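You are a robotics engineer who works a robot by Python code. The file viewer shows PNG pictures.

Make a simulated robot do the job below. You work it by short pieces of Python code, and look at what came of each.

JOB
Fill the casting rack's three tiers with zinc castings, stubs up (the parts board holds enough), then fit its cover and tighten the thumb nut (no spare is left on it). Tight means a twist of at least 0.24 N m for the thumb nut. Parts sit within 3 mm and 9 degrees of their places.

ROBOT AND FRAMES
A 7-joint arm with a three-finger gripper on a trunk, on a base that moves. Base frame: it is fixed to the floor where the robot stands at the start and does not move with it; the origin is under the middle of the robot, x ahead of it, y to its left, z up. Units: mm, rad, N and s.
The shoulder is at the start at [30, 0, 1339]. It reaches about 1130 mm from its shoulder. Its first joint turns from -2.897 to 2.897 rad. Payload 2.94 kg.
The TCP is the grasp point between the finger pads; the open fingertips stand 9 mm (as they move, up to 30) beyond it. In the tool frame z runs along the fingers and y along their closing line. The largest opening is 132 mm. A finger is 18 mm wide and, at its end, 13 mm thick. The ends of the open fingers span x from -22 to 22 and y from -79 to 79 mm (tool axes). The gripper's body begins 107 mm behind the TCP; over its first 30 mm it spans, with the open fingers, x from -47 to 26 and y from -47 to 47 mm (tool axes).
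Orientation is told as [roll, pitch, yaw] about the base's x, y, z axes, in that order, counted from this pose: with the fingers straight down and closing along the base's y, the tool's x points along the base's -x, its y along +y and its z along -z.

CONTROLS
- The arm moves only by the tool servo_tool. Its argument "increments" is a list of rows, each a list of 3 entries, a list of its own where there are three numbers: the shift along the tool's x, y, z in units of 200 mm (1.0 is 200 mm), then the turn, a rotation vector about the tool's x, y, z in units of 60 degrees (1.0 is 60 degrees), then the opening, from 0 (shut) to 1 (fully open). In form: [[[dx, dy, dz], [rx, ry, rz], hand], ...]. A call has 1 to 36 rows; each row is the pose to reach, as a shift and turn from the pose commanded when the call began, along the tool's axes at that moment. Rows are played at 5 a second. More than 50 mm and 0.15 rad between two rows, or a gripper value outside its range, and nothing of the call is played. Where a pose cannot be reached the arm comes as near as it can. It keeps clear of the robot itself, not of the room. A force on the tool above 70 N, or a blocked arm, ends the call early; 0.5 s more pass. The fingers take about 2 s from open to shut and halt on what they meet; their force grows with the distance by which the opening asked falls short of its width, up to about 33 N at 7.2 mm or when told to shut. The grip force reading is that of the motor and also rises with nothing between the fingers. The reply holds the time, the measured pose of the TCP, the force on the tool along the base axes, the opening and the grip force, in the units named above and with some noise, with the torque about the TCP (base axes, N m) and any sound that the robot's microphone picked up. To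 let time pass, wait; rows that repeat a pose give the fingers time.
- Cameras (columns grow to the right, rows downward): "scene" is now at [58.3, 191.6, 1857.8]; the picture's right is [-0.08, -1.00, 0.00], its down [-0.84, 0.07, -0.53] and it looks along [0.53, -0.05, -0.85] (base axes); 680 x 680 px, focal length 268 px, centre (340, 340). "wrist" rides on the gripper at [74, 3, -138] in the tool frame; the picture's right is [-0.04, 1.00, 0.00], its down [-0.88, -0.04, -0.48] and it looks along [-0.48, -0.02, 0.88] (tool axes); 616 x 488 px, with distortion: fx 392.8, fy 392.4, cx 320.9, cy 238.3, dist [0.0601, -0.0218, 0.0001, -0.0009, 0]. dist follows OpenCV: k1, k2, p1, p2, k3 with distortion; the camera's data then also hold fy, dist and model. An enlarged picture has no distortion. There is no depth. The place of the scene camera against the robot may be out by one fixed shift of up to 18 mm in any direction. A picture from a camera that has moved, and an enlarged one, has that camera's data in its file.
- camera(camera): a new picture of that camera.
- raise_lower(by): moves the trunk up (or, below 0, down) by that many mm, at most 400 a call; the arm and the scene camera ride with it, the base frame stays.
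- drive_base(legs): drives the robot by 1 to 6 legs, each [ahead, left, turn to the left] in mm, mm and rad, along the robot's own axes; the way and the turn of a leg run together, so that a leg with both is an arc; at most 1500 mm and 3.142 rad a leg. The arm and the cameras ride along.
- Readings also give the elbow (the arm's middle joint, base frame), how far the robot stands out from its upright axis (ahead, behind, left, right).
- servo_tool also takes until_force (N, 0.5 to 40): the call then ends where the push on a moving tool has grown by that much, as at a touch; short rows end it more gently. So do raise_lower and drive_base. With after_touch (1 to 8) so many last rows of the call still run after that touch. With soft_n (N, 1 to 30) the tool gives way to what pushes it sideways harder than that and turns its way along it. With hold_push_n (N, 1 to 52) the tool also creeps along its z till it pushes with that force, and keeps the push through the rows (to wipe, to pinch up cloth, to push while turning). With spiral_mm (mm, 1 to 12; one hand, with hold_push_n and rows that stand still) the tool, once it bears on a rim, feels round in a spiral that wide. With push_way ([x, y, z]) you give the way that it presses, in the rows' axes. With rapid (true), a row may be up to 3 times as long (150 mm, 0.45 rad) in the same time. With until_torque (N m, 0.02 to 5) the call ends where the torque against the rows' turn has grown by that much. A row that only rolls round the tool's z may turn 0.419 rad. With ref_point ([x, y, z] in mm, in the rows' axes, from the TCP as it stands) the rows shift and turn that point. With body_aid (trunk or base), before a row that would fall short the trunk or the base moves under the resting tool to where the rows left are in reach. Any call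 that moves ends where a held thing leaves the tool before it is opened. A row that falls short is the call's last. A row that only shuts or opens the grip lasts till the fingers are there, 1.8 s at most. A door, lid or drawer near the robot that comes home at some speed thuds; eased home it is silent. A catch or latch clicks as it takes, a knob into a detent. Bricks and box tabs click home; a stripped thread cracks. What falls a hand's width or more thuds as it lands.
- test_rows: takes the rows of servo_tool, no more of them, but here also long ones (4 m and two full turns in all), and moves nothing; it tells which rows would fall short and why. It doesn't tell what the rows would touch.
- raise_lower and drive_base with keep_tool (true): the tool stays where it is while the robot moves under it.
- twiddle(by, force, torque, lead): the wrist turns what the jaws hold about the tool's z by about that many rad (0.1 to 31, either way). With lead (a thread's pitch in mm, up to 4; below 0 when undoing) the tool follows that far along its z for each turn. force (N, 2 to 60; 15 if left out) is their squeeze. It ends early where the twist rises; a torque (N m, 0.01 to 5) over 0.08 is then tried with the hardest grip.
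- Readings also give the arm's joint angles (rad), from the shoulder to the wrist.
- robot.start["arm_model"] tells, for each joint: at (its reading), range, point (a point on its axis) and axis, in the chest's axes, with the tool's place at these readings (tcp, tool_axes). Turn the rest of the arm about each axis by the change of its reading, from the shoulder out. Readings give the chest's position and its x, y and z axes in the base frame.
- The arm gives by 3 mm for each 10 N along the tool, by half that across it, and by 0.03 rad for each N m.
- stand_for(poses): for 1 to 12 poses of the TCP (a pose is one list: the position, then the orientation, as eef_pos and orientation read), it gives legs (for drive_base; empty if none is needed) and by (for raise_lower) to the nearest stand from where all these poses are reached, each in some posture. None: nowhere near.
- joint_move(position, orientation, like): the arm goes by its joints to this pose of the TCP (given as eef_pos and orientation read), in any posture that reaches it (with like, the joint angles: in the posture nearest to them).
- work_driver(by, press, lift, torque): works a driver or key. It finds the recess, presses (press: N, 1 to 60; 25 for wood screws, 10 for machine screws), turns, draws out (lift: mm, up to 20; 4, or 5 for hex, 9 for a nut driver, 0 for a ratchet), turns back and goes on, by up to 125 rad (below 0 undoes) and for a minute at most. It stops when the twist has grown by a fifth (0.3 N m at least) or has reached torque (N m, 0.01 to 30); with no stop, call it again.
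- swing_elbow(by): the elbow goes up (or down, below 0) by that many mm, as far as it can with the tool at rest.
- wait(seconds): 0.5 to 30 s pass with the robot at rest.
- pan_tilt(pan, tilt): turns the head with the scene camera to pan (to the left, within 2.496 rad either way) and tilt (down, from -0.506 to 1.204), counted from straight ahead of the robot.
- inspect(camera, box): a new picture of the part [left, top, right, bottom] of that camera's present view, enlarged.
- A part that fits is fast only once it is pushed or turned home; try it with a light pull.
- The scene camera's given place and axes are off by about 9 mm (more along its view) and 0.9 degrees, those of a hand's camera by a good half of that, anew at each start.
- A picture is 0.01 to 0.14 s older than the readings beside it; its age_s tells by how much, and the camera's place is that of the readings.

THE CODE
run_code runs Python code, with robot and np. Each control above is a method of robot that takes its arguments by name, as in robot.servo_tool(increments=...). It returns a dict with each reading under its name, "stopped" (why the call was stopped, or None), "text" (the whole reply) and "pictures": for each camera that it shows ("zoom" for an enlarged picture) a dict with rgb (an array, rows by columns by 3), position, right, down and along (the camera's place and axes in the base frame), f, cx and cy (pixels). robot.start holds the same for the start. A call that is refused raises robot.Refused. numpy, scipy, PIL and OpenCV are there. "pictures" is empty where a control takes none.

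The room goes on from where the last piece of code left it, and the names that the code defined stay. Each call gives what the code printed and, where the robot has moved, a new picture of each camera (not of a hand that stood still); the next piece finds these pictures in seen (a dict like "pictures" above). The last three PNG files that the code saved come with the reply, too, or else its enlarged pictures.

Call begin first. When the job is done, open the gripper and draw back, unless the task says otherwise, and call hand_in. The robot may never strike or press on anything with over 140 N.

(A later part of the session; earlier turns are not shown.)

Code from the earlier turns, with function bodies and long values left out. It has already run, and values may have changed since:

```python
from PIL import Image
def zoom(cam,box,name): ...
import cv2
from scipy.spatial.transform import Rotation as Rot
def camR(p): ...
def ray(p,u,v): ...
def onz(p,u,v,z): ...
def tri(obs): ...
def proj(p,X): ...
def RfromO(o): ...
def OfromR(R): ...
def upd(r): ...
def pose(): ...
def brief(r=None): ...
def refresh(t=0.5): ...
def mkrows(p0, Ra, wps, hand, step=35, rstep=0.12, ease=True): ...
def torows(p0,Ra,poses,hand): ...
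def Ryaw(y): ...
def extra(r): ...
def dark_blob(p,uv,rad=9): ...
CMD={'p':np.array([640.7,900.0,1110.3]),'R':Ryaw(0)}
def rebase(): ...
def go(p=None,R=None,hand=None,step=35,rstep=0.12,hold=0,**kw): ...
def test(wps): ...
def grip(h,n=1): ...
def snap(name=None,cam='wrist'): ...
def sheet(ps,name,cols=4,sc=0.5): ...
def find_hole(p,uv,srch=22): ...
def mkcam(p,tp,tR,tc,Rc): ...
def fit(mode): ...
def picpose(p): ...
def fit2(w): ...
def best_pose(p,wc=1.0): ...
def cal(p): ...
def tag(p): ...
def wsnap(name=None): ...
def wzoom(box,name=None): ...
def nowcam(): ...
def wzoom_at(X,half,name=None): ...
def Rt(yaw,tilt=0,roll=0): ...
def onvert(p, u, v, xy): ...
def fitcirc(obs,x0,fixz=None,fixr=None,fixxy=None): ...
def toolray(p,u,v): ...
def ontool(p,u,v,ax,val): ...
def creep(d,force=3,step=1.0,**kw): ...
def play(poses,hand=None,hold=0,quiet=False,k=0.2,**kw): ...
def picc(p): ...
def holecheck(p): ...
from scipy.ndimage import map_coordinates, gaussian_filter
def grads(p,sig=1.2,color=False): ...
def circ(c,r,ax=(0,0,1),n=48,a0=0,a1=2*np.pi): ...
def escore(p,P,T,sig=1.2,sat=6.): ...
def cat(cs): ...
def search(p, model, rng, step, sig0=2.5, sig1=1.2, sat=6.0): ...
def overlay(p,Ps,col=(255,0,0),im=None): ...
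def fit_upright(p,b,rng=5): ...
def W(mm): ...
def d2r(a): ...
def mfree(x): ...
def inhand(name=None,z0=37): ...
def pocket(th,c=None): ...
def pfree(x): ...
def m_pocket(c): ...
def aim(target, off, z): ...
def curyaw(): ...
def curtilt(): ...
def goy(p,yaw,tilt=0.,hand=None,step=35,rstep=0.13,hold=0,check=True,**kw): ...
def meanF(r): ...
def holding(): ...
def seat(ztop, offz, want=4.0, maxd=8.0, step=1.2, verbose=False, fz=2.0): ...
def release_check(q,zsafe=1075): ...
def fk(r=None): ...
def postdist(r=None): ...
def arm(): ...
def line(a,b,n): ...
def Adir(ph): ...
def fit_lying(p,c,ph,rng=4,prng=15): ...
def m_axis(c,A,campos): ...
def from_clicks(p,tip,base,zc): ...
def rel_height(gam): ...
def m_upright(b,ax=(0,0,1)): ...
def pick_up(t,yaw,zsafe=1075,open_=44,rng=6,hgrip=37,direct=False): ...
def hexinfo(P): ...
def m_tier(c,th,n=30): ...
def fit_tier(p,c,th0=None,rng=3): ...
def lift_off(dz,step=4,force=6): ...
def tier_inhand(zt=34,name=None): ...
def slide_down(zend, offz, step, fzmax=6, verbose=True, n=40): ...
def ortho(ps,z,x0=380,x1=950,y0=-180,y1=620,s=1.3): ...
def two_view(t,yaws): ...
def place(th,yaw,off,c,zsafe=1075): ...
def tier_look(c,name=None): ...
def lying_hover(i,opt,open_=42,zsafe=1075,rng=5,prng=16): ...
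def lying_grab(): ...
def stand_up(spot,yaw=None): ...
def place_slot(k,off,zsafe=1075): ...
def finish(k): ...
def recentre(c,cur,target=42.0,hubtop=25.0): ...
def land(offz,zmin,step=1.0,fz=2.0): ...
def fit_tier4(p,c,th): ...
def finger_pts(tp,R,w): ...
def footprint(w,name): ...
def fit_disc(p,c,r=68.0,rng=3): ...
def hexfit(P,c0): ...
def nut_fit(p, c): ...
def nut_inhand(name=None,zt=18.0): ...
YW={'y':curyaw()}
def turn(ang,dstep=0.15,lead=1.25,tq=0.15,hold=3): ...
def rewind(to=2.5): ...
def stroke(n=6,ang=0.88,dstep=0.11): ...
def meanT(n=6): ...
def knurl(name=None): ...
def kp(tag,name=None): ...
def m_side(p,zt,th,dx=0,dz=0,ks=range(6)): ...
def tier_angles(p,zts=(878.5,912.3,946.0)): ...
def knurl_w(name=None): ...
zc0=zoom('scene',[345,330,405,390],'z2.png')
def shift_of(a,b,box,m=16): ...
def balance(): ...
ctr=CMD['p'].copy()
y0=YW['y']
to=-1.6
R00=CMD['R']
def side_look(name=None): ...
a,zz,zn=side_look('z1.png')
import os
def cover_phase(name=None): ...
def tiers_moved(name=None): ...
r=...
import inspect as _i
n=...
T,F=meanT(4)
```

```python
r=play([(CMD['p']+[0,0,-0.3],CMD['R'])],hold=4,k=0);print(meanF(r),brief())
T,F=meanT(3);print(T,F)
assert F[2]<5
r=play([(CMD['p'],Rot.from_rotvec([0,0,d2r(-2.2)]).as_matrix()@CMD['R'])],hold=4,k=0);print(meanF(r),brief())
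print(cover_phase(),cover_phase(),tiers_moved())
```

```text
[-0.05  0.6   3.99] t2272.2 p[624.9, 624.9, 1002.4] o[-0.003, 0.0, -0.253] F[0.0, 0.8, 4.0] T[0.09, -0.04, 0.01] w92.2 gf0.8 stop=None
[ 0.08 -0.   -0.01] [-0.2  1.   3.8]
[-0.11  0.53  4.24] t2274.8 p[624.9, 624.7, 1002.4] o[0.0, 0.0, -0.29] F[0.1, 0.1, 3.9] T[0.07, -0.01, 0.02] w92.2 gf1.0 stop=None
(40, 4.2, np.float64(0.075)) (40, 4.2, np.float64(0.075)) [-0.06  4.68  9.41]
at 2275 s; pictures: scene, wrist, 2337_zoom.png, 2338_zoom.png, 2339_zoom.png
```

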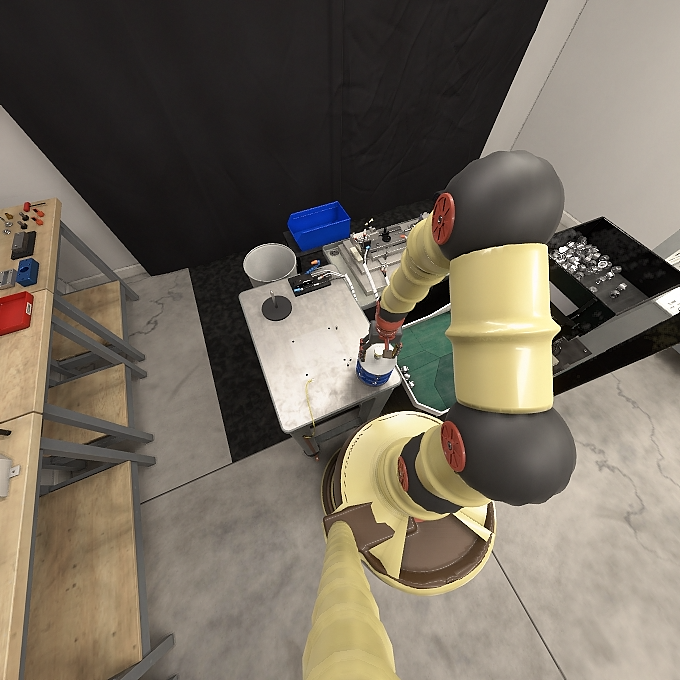

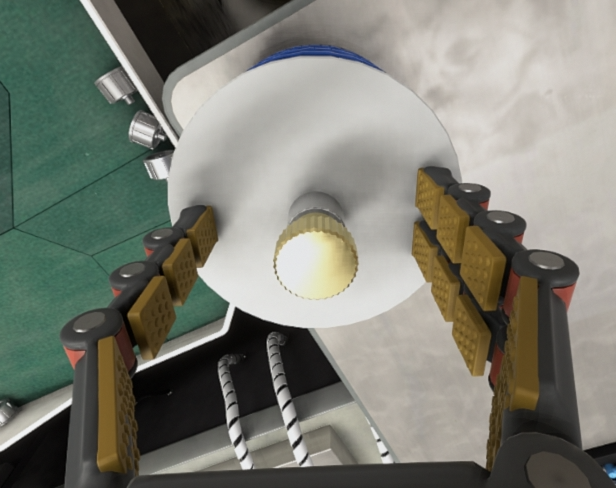

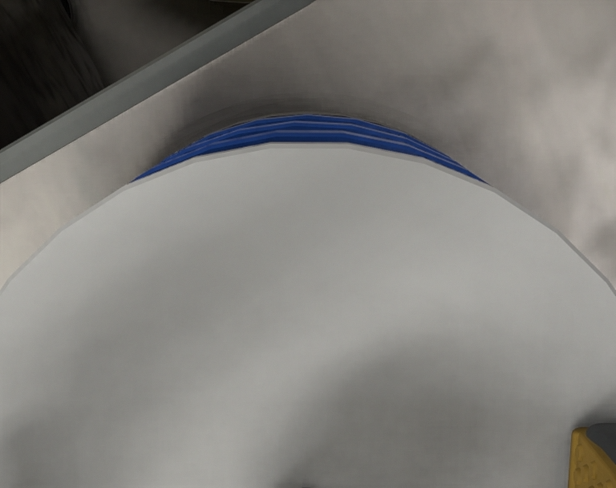

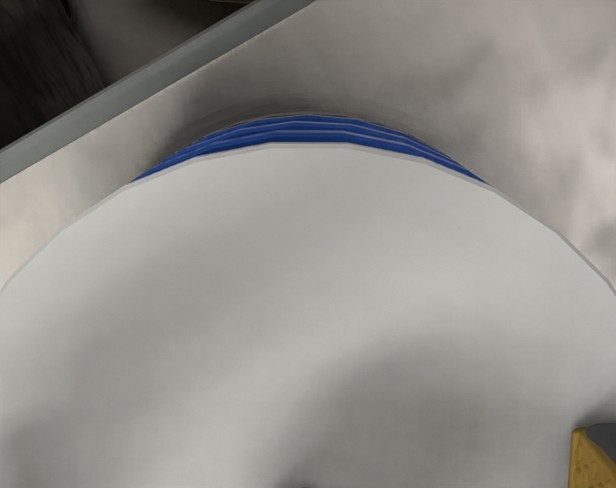

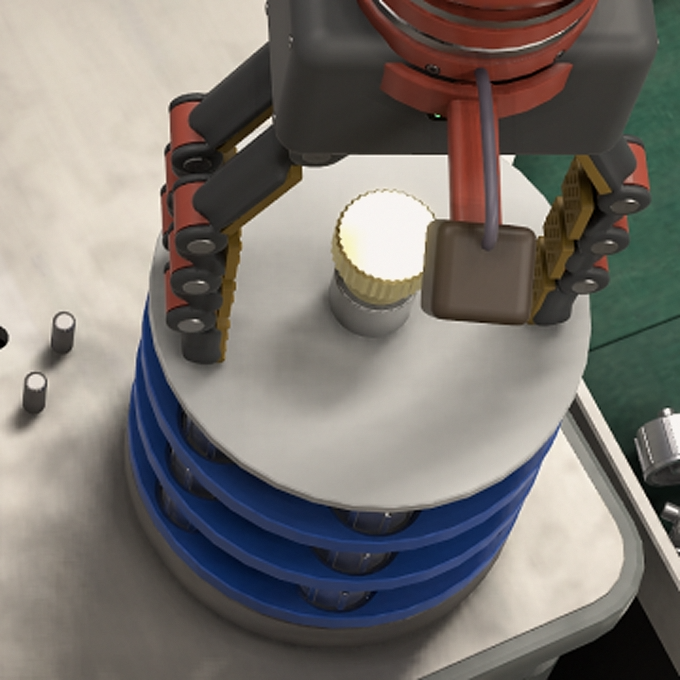

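```python
src=_i.getsource(cover_phase).replace('def cover_phase','def cover36').replace("for n in (32,36,40,44,48,56,64)","for n in (36,)")
exec(src)
print(cover36())
r=play([(CMD['p']+[0,0,0.12],CMD['R'])],hold=4,k=0);print(meanF(r))
r=play([(CMD['p'],Rot.from_rotvec([0,0,d2r(-2.2)]).as_matrix()@CMD['R'])],hold=4,k=0);print(meanF(r),brief())
print(cover36(),tiers_moved())
```

```text
(36, 6.5, np.float64(0.072))
[-0.56  0.43  3.76]
[-0.7  -0.34  4.45] t2277.0 p[624.9, 625.1, 1002.4] o[0.001, 0.001, -0.323] F[-0.3, -0.6, 4.2] T[0.02, -0.01, 0.0] w92.2 gf0.8 stop=None
(36, 4.33, np.float64(0.076)) [0.32 4.82 7.11]
at 2277 s; pictures: scene, wrist, 2341_zoom.png, 2344_zoom.png, 2345_zoom.png
```

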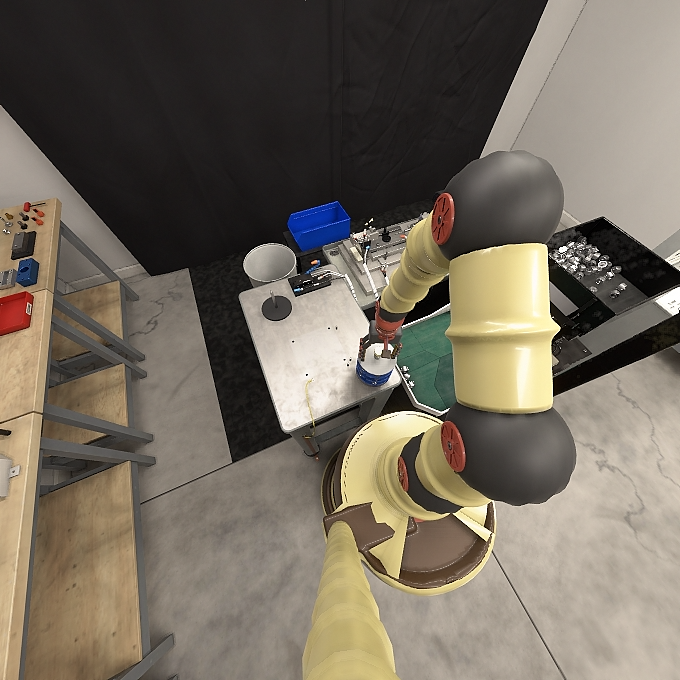

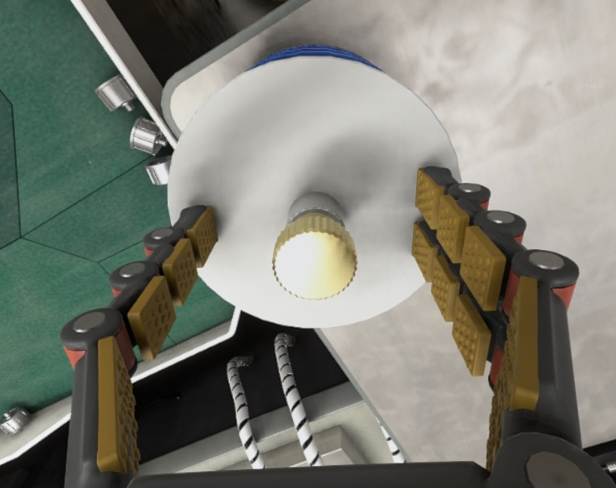

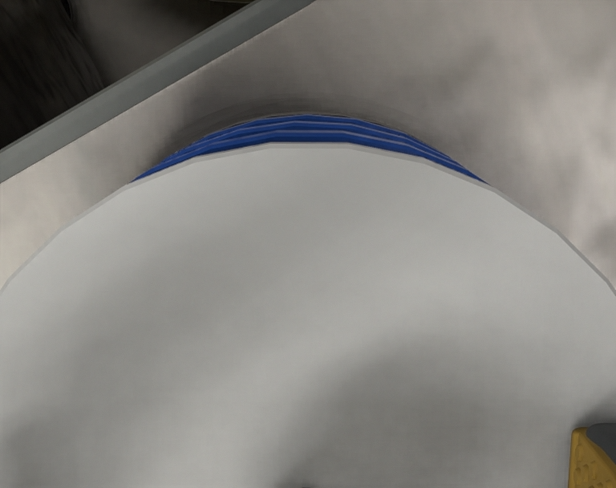

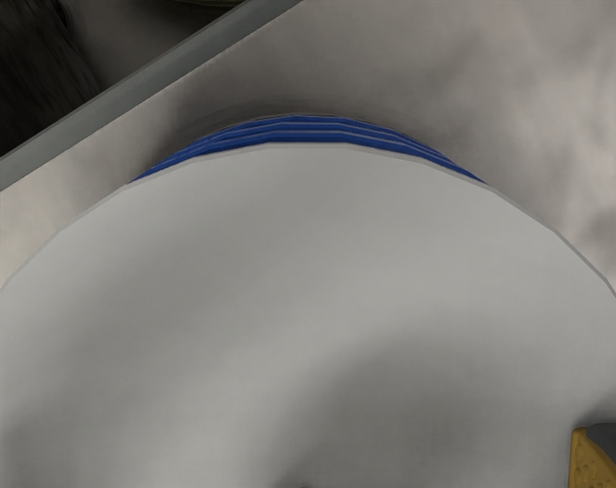

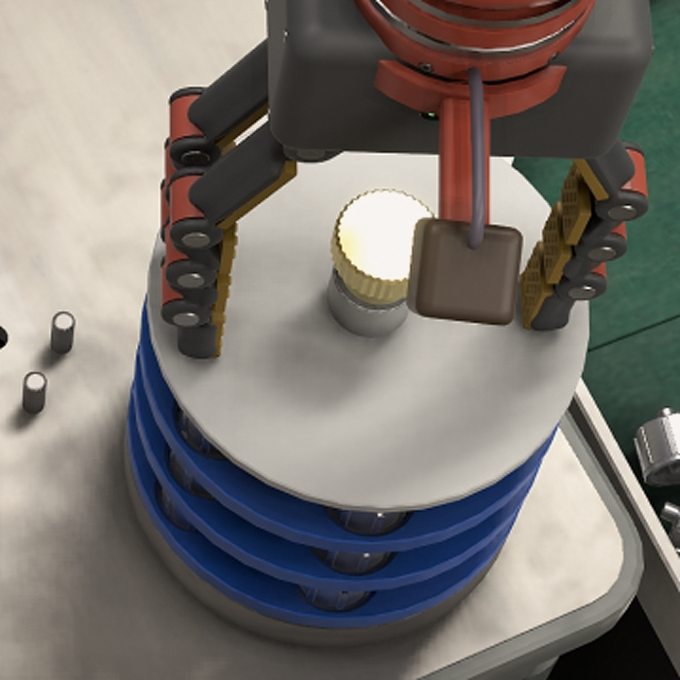

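```python
for i in range(6):
    r=play([(CMD['p']+[0,0,0.12],CMD['R'])],hold=5,k=0);F=meanF(r);print(CMD['p'][2].round(2),F)
    if F[2]<2.2: break
r=play([(CMD['p'],Rot.from_rotvec([0,0,d2r(-3.0)]).as_matrix()@CMD['R'])],hold=4,k=0);print(meanF(r),brief())
print(cover36(),tiers_moved())
```

```text
1001.0 [0.46 0.82 1.44]
[-0.28  0.21  1.67] t2279.4 p[624.6, 624.8, 1002.5] o[-0.001, 0.001, -0.376] F[-0.2, 0.2, 0.9] T[-0.02, -0.05, -0.01] w92.2 gf0.2 stop=None
(36, 1.92, np.float64(0.083)) [0.04 5.24 4.71]
at 2279 s; pictures: scene, wrist, 2349_zoom.png, 2350_zoom.png
```

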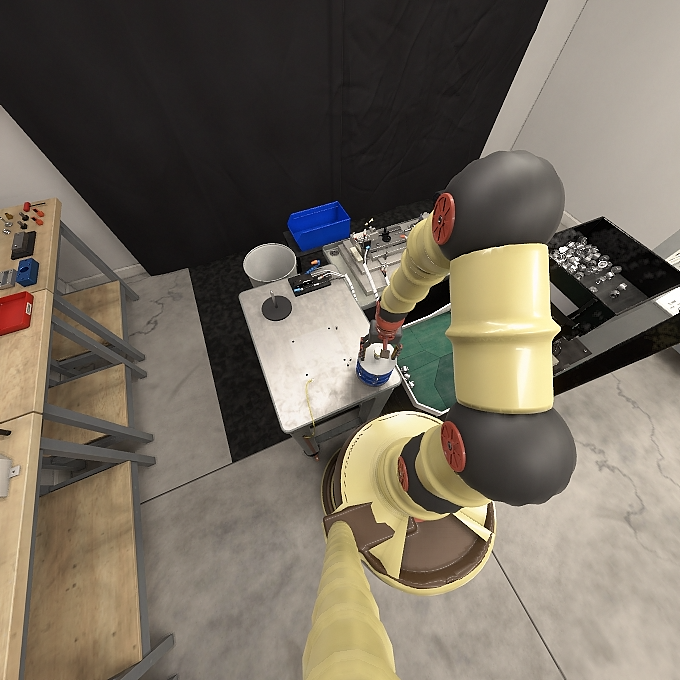

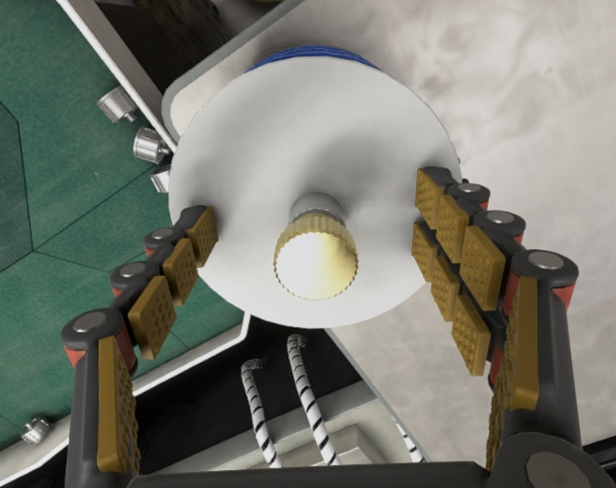

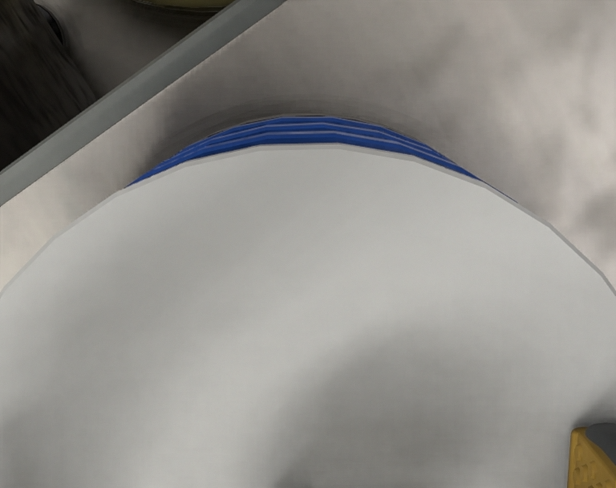

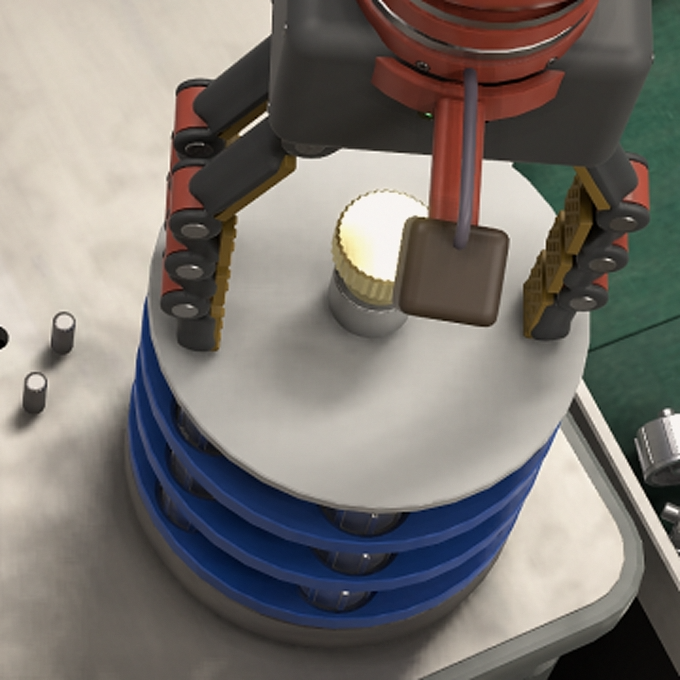

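```python
r=play([(CMD['p'],Rot.from_rotvec([0,0,d2r(-3.0)]).as_matrix()@CMD['R'])],hold=4,k=0);print(meanF(r),brief())
print(cover36(),tiers_moved())
```

```text
[-0.18 -0.18  1.34] t2280.5 p[624.7, 625.4, 1002.5] o[0.0, 0.002, -0.427] F[0.0, 0.1, 1.1] T[0.02, -0.03, 0.01] w92.2 gf0.2 stop=None
(36, 0.81, np.float64(0.091)) [0.06 5.23 2.21]
at 2281 s; pictures: scene, wrist, 2353_zoom.png, 2354_zoom.png
```

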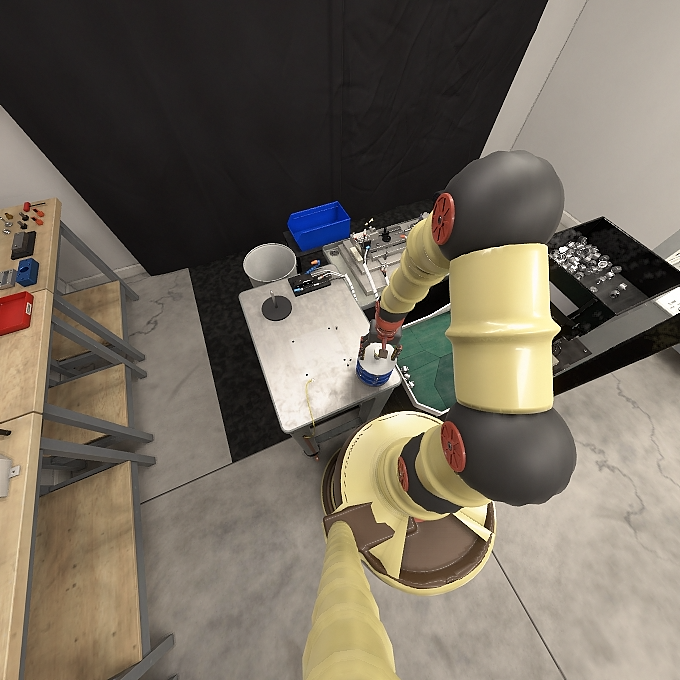

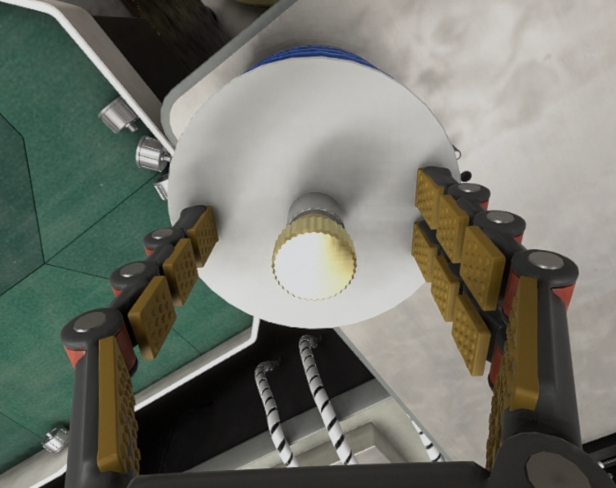

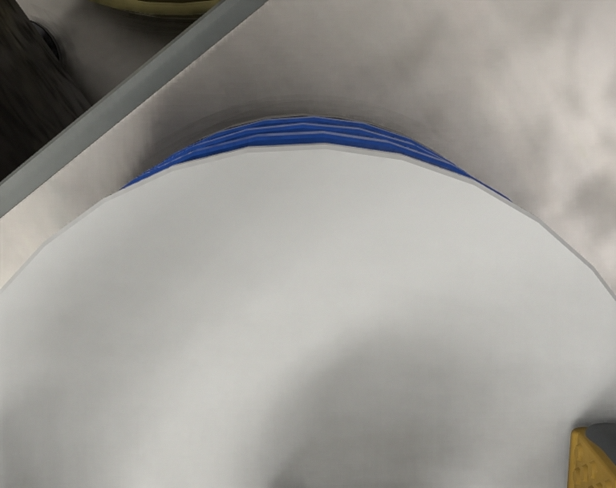

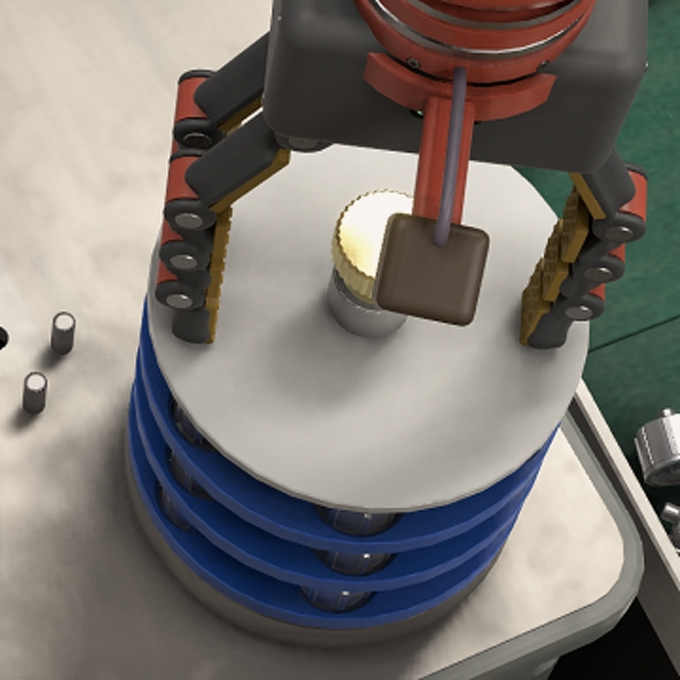

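```python
r=play([(CMD['p']+[0,0,-0.15],CMD['R'])],hold=4,k=0);print(meanF(r))
r=play([(CMD['p'],Rot.from_rotvec([0,0,d2r(-3.0)]).as_matrix()@CMD['R'])],hold=4,k=0);print(meanF(r),brief())
print(cover36(),tiers_moved())
refresh();print(cover36(),tiers_moved())
```

```text
[-1.16  0.81  4.32]
[0.38 0.23 1.54] t2282.7 p[624.9, 625.0, 1002.5] o[0.0, 0.003, -0.48] F[0.6, 0.7, 1.4] T[0.04, -0.04, -0.03] w92.2 gf0.4 stop=None
(36, 9.12, np.float64(0.093)) [-0.03  4.93  0.43]
(36, 8.99, np.float64(0.092)) [0.33 4.86 0.62]
at 2283 s; pictures: scene, wrist, 2359_zoom.png, 2361_zoom.png, 2362_zoom.png
```

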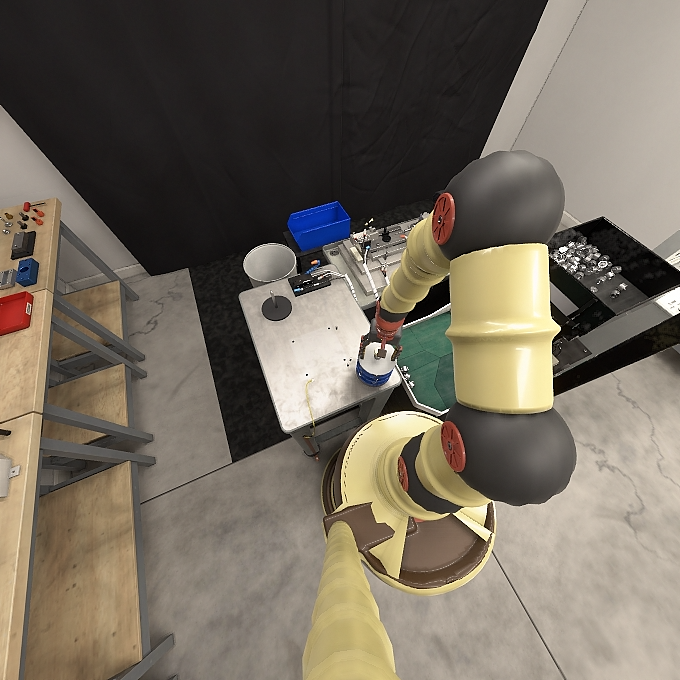

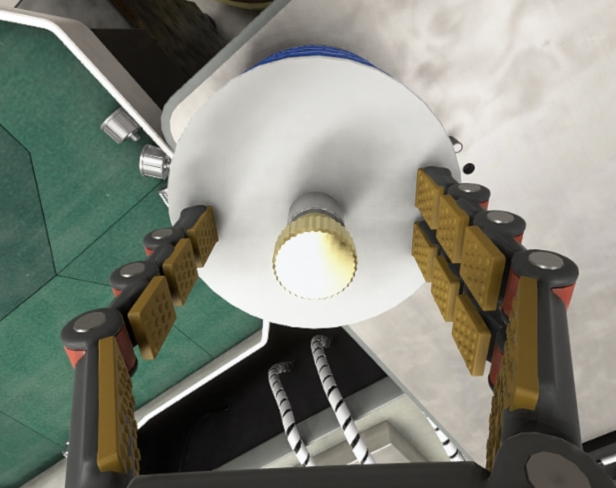

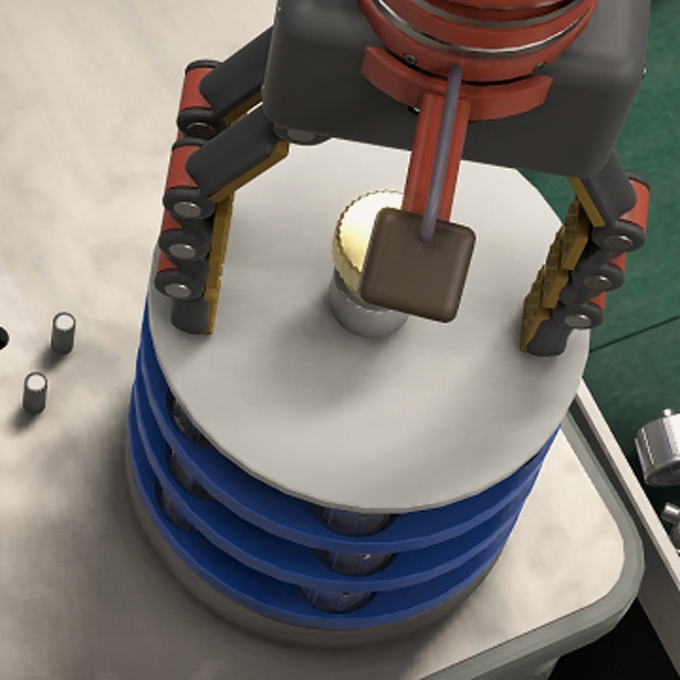

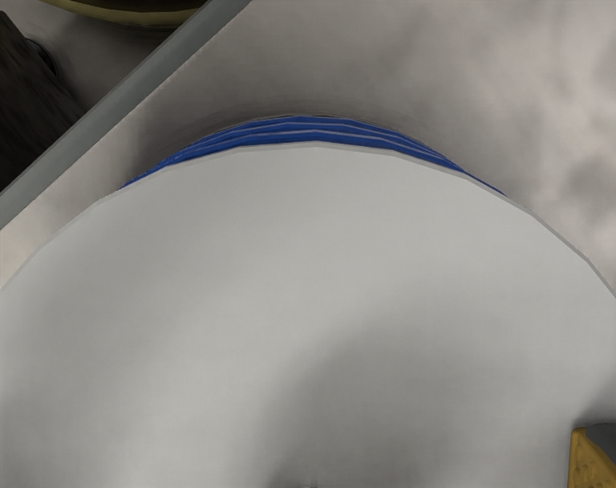

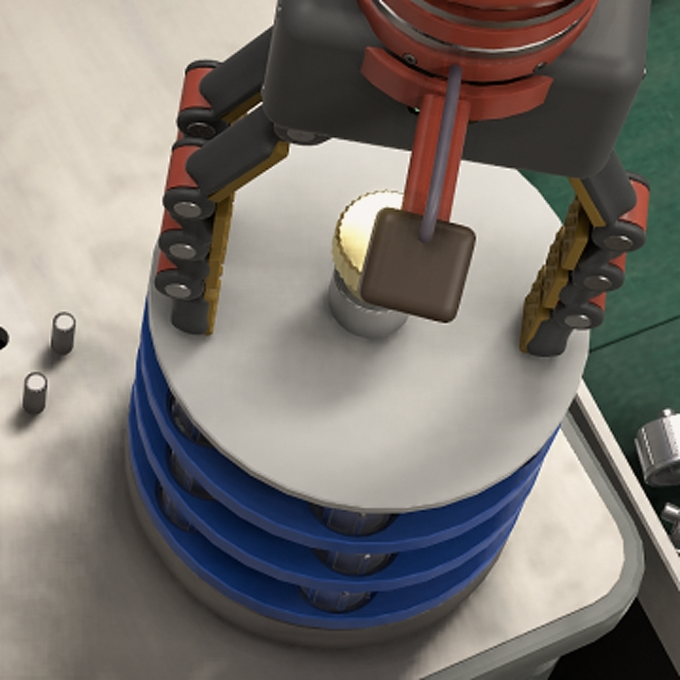

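```python
r=play([(CMD['p']+[0,0,-0.1],CMD['R'])],hold=4,k=0);print(meanF(r))
for i in range(5):
    tm=tiers_moved();need=(6.4-tm[2])/1.3
    if need<0.4: break
    r=play([(CMD['p'],Rot.from_rotvec([0,0,d2r(min(need,2.5))]).as_matrix()@CMD['R'])],hold=4,k=0);print(meanF(r),cover36(),tiers_moved())
r=play([(CMD['p']+[0,0,3],CMD['R'])],hold=2,k=0)
goy([625.2,625.6,1060],-0.4,0.0,hold=1)
print(brief(),tiers_moved())
Image.fromarray(robot.camera(camera='wrist')['pictures']['wrist']['rgb']).save('z1.png')
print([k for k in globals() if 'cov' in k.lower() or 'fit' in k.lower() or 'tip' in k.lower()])
```

```text
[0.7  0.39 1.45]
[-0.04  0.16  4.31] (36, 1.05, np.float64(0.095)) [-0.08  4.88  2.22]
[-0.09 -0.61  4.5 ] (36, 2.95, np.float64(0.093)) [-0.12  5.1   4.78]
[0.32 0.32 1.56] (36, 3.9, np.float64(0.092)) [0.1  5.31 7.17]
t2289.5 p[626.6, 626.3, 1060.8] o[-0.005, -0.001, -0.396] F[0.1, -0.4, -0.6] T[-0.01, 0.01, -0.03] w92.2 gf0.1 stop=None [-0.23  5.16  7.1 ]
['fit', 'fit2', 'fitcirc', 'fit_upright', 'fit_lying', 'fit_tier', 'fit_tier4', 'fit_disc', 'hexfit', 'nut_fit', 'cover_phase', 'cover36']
at 2290 s; pictures: scene, wrist, z1.png
```

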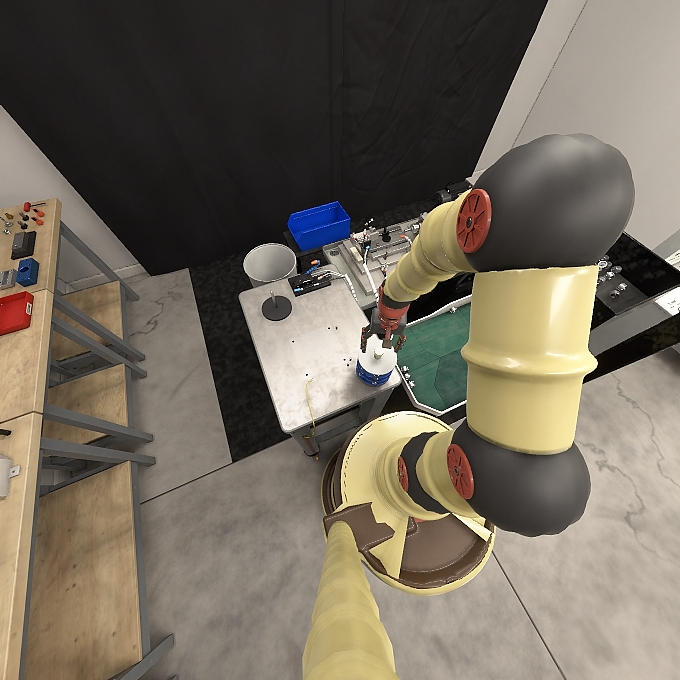

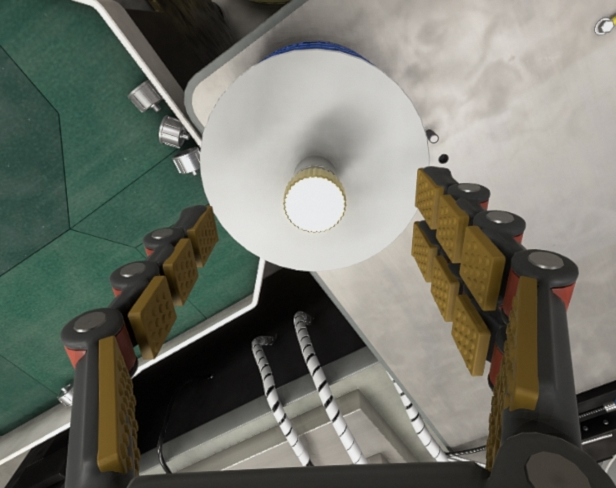

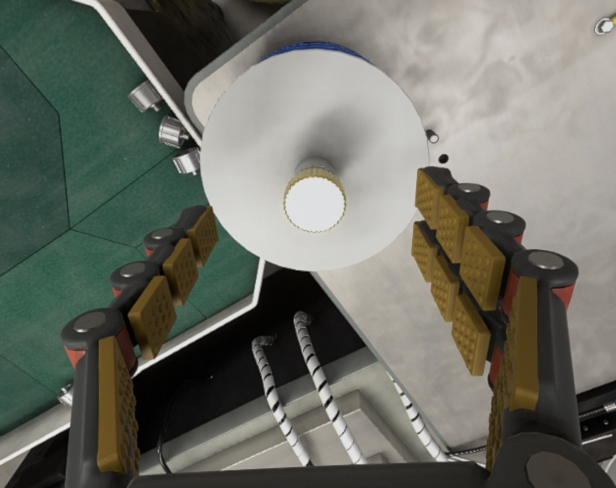

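```python
pic=robot.camera(camera='wrist')['pictures']['wrist']
zc=wzoom_at([625.1,625.5,978.5],170)
def rimmod(x):
    t=np.linspace(0,2*np.pi,180,endpoint=False)
    P=np.array([625.1+x[0],625.5+x[1],978.5])+(67.5+x[2])*np.stack([np.cos(t),np.sin(t),0*t],1);T=np.roll(P,-1,0)-np.roll(P,1,0)
    return P,T/np.linalg.norm(T,axis=1)[:,None]
x,s=search(zc,rimmod,[3,3,4],[0.5,0.5,0.5],1.5,1.0,sat=3)
print(x,s)
overlay(zc,rimmod(x)[0]).save('z1.png')
print(W(132),W(120),CMD['p'],CMD['R'])
```

```text
[ 0.17  0.02 -0.61] 0.8453522986292654
1.0 0.9090909090909091 [ 625.48  625.74 1060.16] [[-0.92  0.39 -0.  ]
 [ 0.39  0.92 -0.  ]
 [-0.   -0.   -1.  ]]
at 2290 s; pictures: z1.png
```

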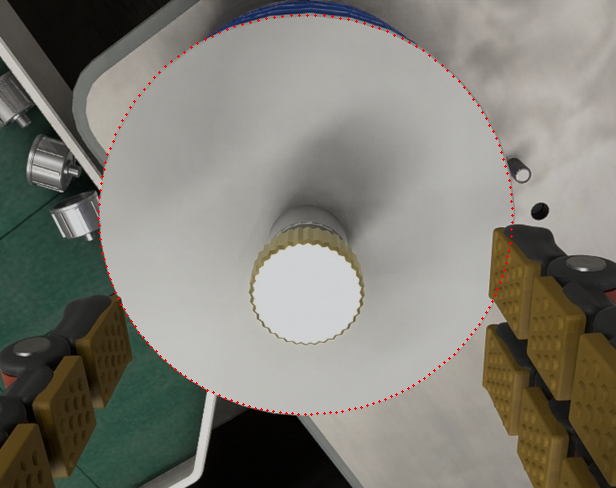

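```python
AXC=np.array([625.2,625.5,0.])
Rg=Rt(-0.4,0.0)
pg=AXC+40*Rg[:,0]+2.55*Rg[:,1]
grip(1.0,3)
goy(pg+[0,0,1010],-0.4,0.0,hold=2,step=15)
r=play([(CMD['p'],CMD['R'])],hold=2);print(brief(),pg)
goy(pg+[0,0,993],-0.4,0.0,hold=2,step=6)
print(brief())
Image.fromarray(robot.camera(camera='wrist')['pictures']['wrist']['rgb']).save('z1.png')
print(tiers_moved('z2.png'))
```

```text
t2293.7 p[589.9, 643.2, 1010.5] o[-0.006, -0.001, -0.396] F[0.5, 0.9, 0.2] T[0.01, -0.03, 0.01] w132.1 gf0.0 stop=None [589.35 643.43   0.  ]
t2295.2 p[589.5, 643.4, 993.2] o[0.005, 0.001, -0.405] F[0.1, -0.6, 0.5] T[0.03, 0.0, -0.01] w132.1 gf0.0 stop=None
[0.52 5.53 7.7 ]
at 2295 s; pictures: scene, wrist, z1.png, z2.png
```

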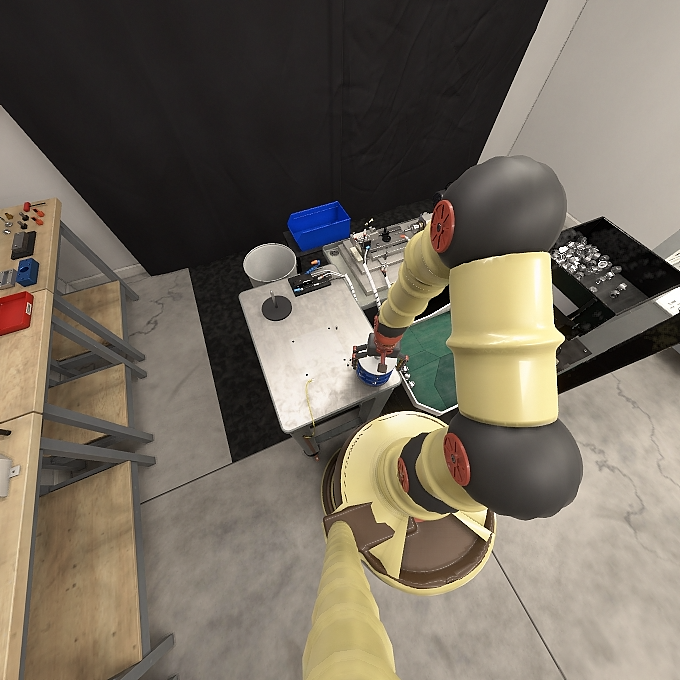

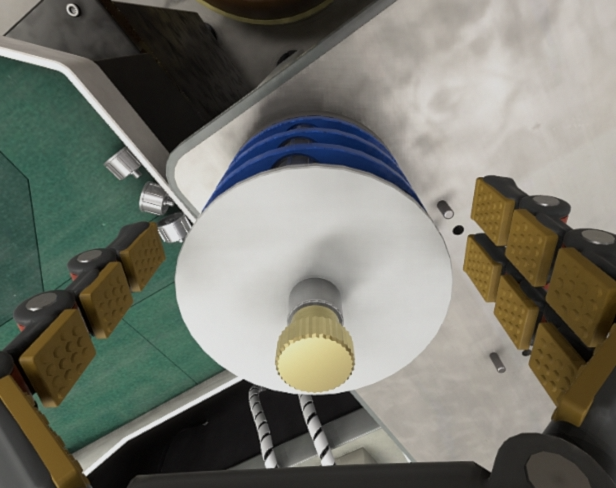

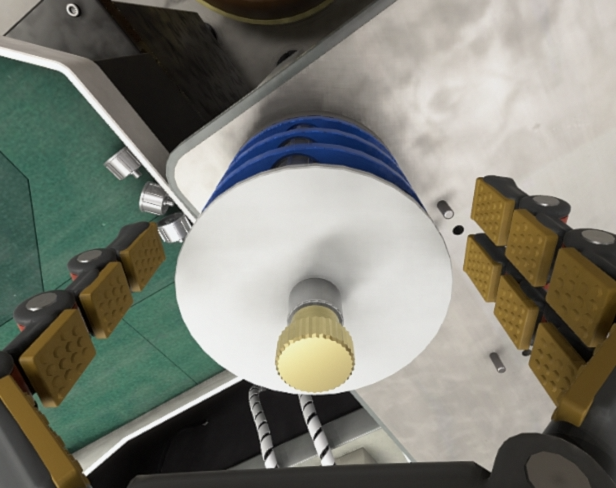

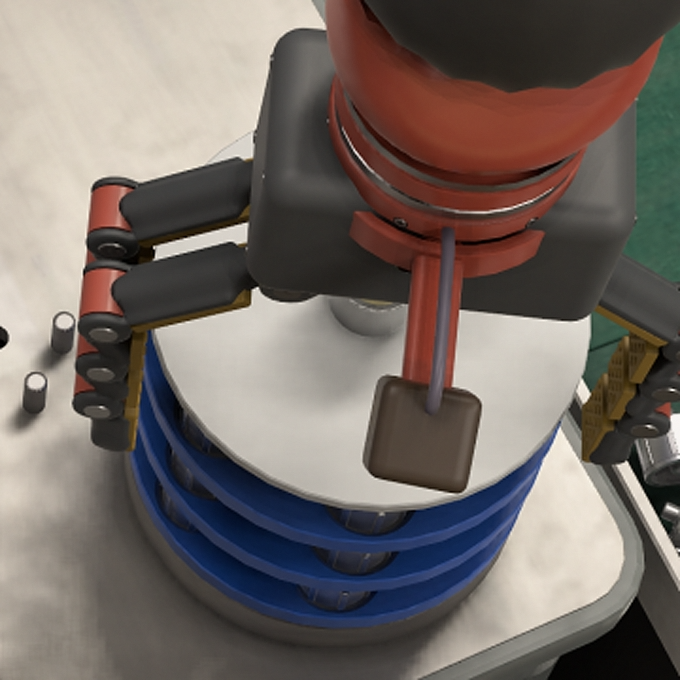

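```python
r=creep([0,0,982-CMD['p'][2]],force=3,step=1.5);print(brief())
assert not r['stopped']
c0=cover36();print(c0,tiers_moved())
for w in (128,124.5,121):
    r=grip(W(w),4);print(w,meanF(r),brief())
    if r['gripper_force']>4: break
print(cover36(),tiers_moved('z2.png'))
```

```text
t2297.2 p[588.5, 641.9, 981.6] o[0.005, 0.001, -0.403] F[0.3, 0.8, -0.1] T[0.0, 0.02, 0.0] w132.1 gf0.2 stop=None
(36, 4.07, np.float64(0.083)) [0.05 5.53 7.2 ]
128 [-0.17 -0.22  0.01] t2298.2 p[588.1, 641.5, 982.0] o[0.003, 0.002, -0.403] F[-0.3, 0.7, -0.7] T[-0.01, 0.01, -0.01] w127.7 gf0.1 stop=None
124.5 [ 0.28  1.   -0.02] t2299.2 p[588.0, 641.9, 981.7] o[0.003, 0.002, -0.403] F[1.0, 1.3, -0.1] T[0.03, -0.02, 0.04] w125.0 gf1.1 stop=None
121 [ 0.45  0.86 -0.06] t2300.6 p[588.4, 641.8, 982.0] o[0.001, -0.005, -0.4] F[0.4, 0.4, -0.1] T[0.0, 0.04, 0.01] w125.0 gf13.2 stop=None
(36, 4.3, np.float64(0.092)) [0.17 5.65 6.89]
at 2301 s; pictures: scene, wrist, z2.png
```

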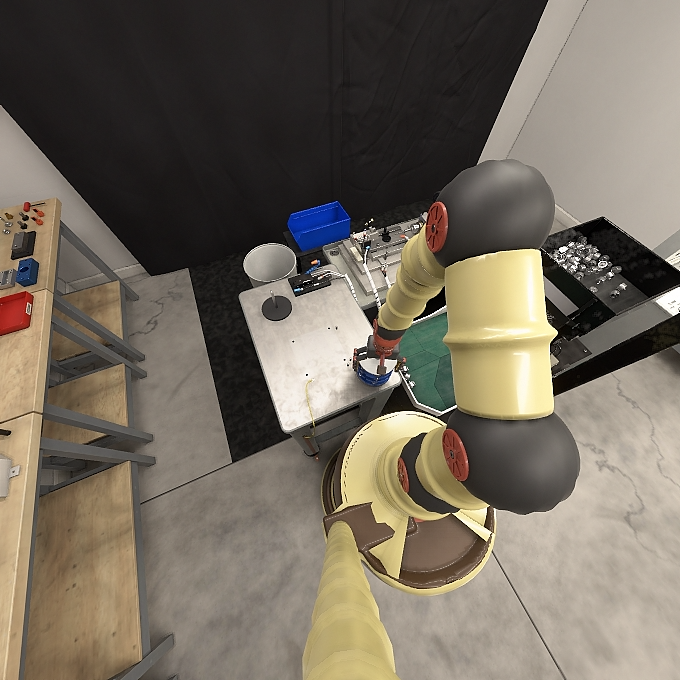

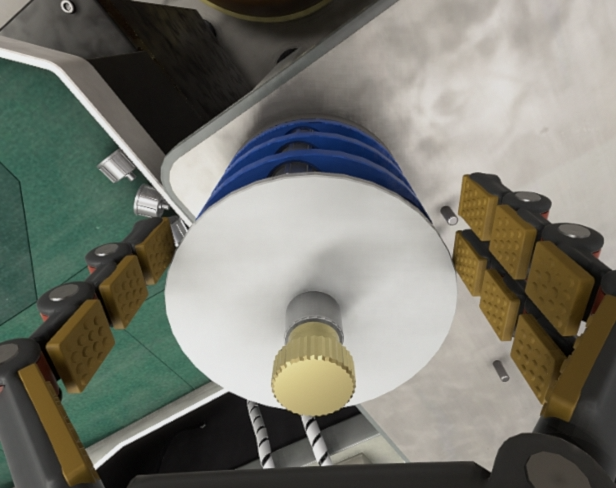

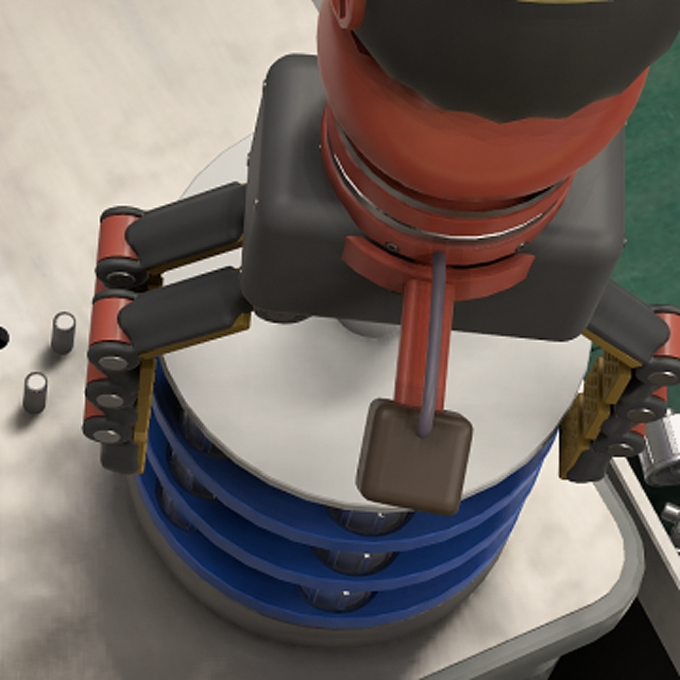

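```python
zlift0=CMD['p'][2]
for i in range(7):
    r=play([(CMD['p']+[0,0,0.2],CMD['R'])],hold=6,k=0);F=meanF(r);print(round(CMD['p'][2]-zlift0,1),F,r['eef_pos'],r['wrist_torque'])
    if F[2]<-1.8: break
def about_post(deg,hold=4):
    Rz=Rot.from_rotvec([0,0,d2r(deg)]).as_matrix();c=np.r_[AXC[:2],CMD['p'][2]]
    r=play([(c+Rz@(CMD['p']-c),Rz@CMD['R'])],hold=hold,k=0);print(meanF(r),brief());return r
about_post(-2.5)
print(cover36(),tiers_moved('z2.png'))
```

```text
0.2 [ 0.97  0.49 -0.11] [588.4, 641.8, 982.0] [0.02, 0.0, 0.04]
0.4 [ 0.89  0.51 -0.06] [588.4, 641.8, 982.0] [0.03, 0.0, 0.0]
0.6 [0.53 0.65 0.11] [588.3, 644.2, 983.2] [0.05, 0.03, 0.03]
0.8 [0.59 0.82 0.16] [588.3, 644.2, 983.2] [0.05, -0.01, 0.01]
1.0 [ 0.62  0.66 -0.42] [588.2, 644.3, 983.5] [0.03, 0.05, 0.0]
1.2 [ 0.49  0.87 -0.37] [588.2, 644.4, 983.5] [0.0, 0.01, 0.02]
1.4 [ 0.59  1.03 -0.07] [588.2, 644.4, 983.6] [0.02, 0.0, 0.01]
[-0.53  2.5   0.1 ] t2312.2 p[589.7, 645.0, 984.6] o[0.0, 0.0, -0.441] F[-0.5, 2.7, -0.4] T[0.01, 0.01, 0.09] w124.2 gf12.0 stop=None
(36, 2.07, np.float64(0.102)) [0.66 6.17 7.58]
at 2312 s; pictures: scene, wrist, z2.png
```

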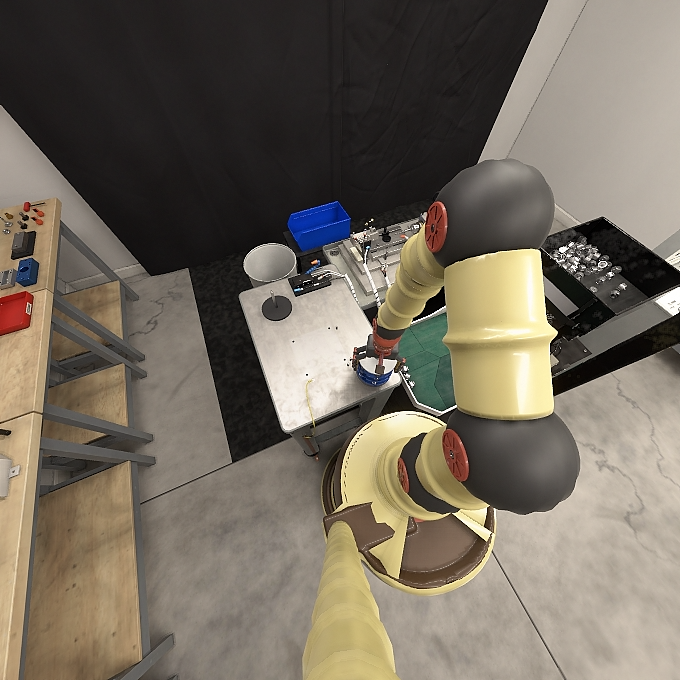

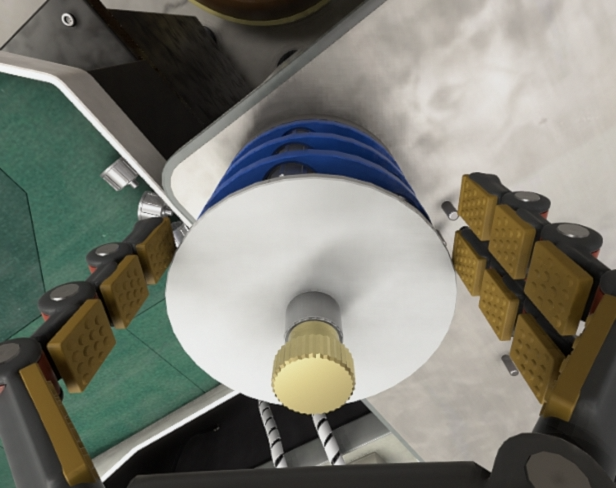

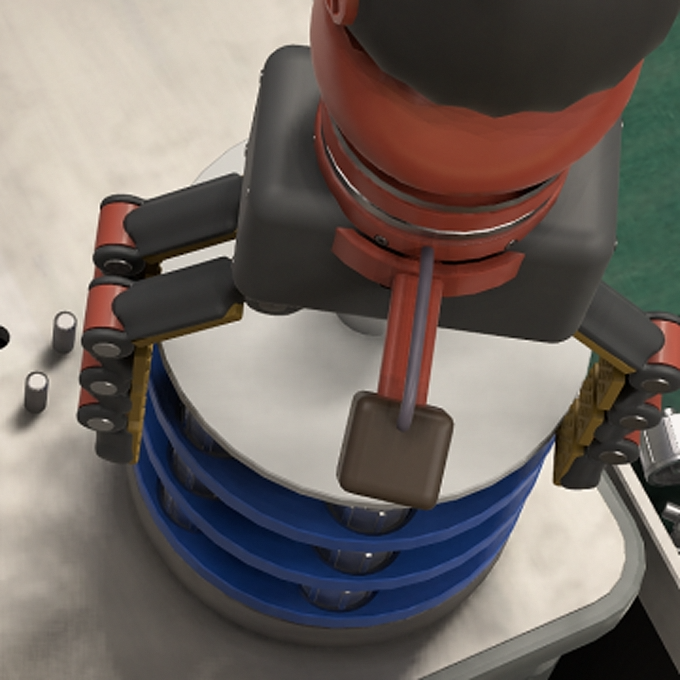

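```python
for i in range(3):
    r=about_post(-1.3,hold=5)
    print('   ',cover36(),tiers_moved('z2.png'))
    if r['wrist_torque'][2]>0.25: break
```

```text
[-1.67  0.97 -0.35] t2313.5 p[589.7, 646.6, 984.3] o[0.008, 0.004, -0.468] F[-2.5, 0.3, 0.1] T[0.03, 0.07, 0.04] w124.2 gf11.7 stop=None
    (36, 0.82, np.float64(0.097)) [0.51 6.05 7.59]
[-1.88  2.76 -1.01] t2314.8 p[590.0, 647.1, 984.4] o[0.009, 0.006, -0.482] F[-1.6, 3.9, -1.5] T[0.03, 0.02, 0.08] w124.2 gf11.8 stop=None
    (36, 9.59, np.float64(0.096)) [0.47 6.04 7.23]
[-0.48  1.47 -1.15] t2316.1 p[590.6, 647.6, 983.3] o[0.005, -0.002, -0.511] F[0.8, 1.2, -1.3] T[0.03, 0.04, 0.1] w124.2 gf11.6 stop=None
    (36, 8.35, np.float64(0.087)) [0.56 5.71 7.75]
at 2316 s; pictures: scene, wrist, z2.png
```

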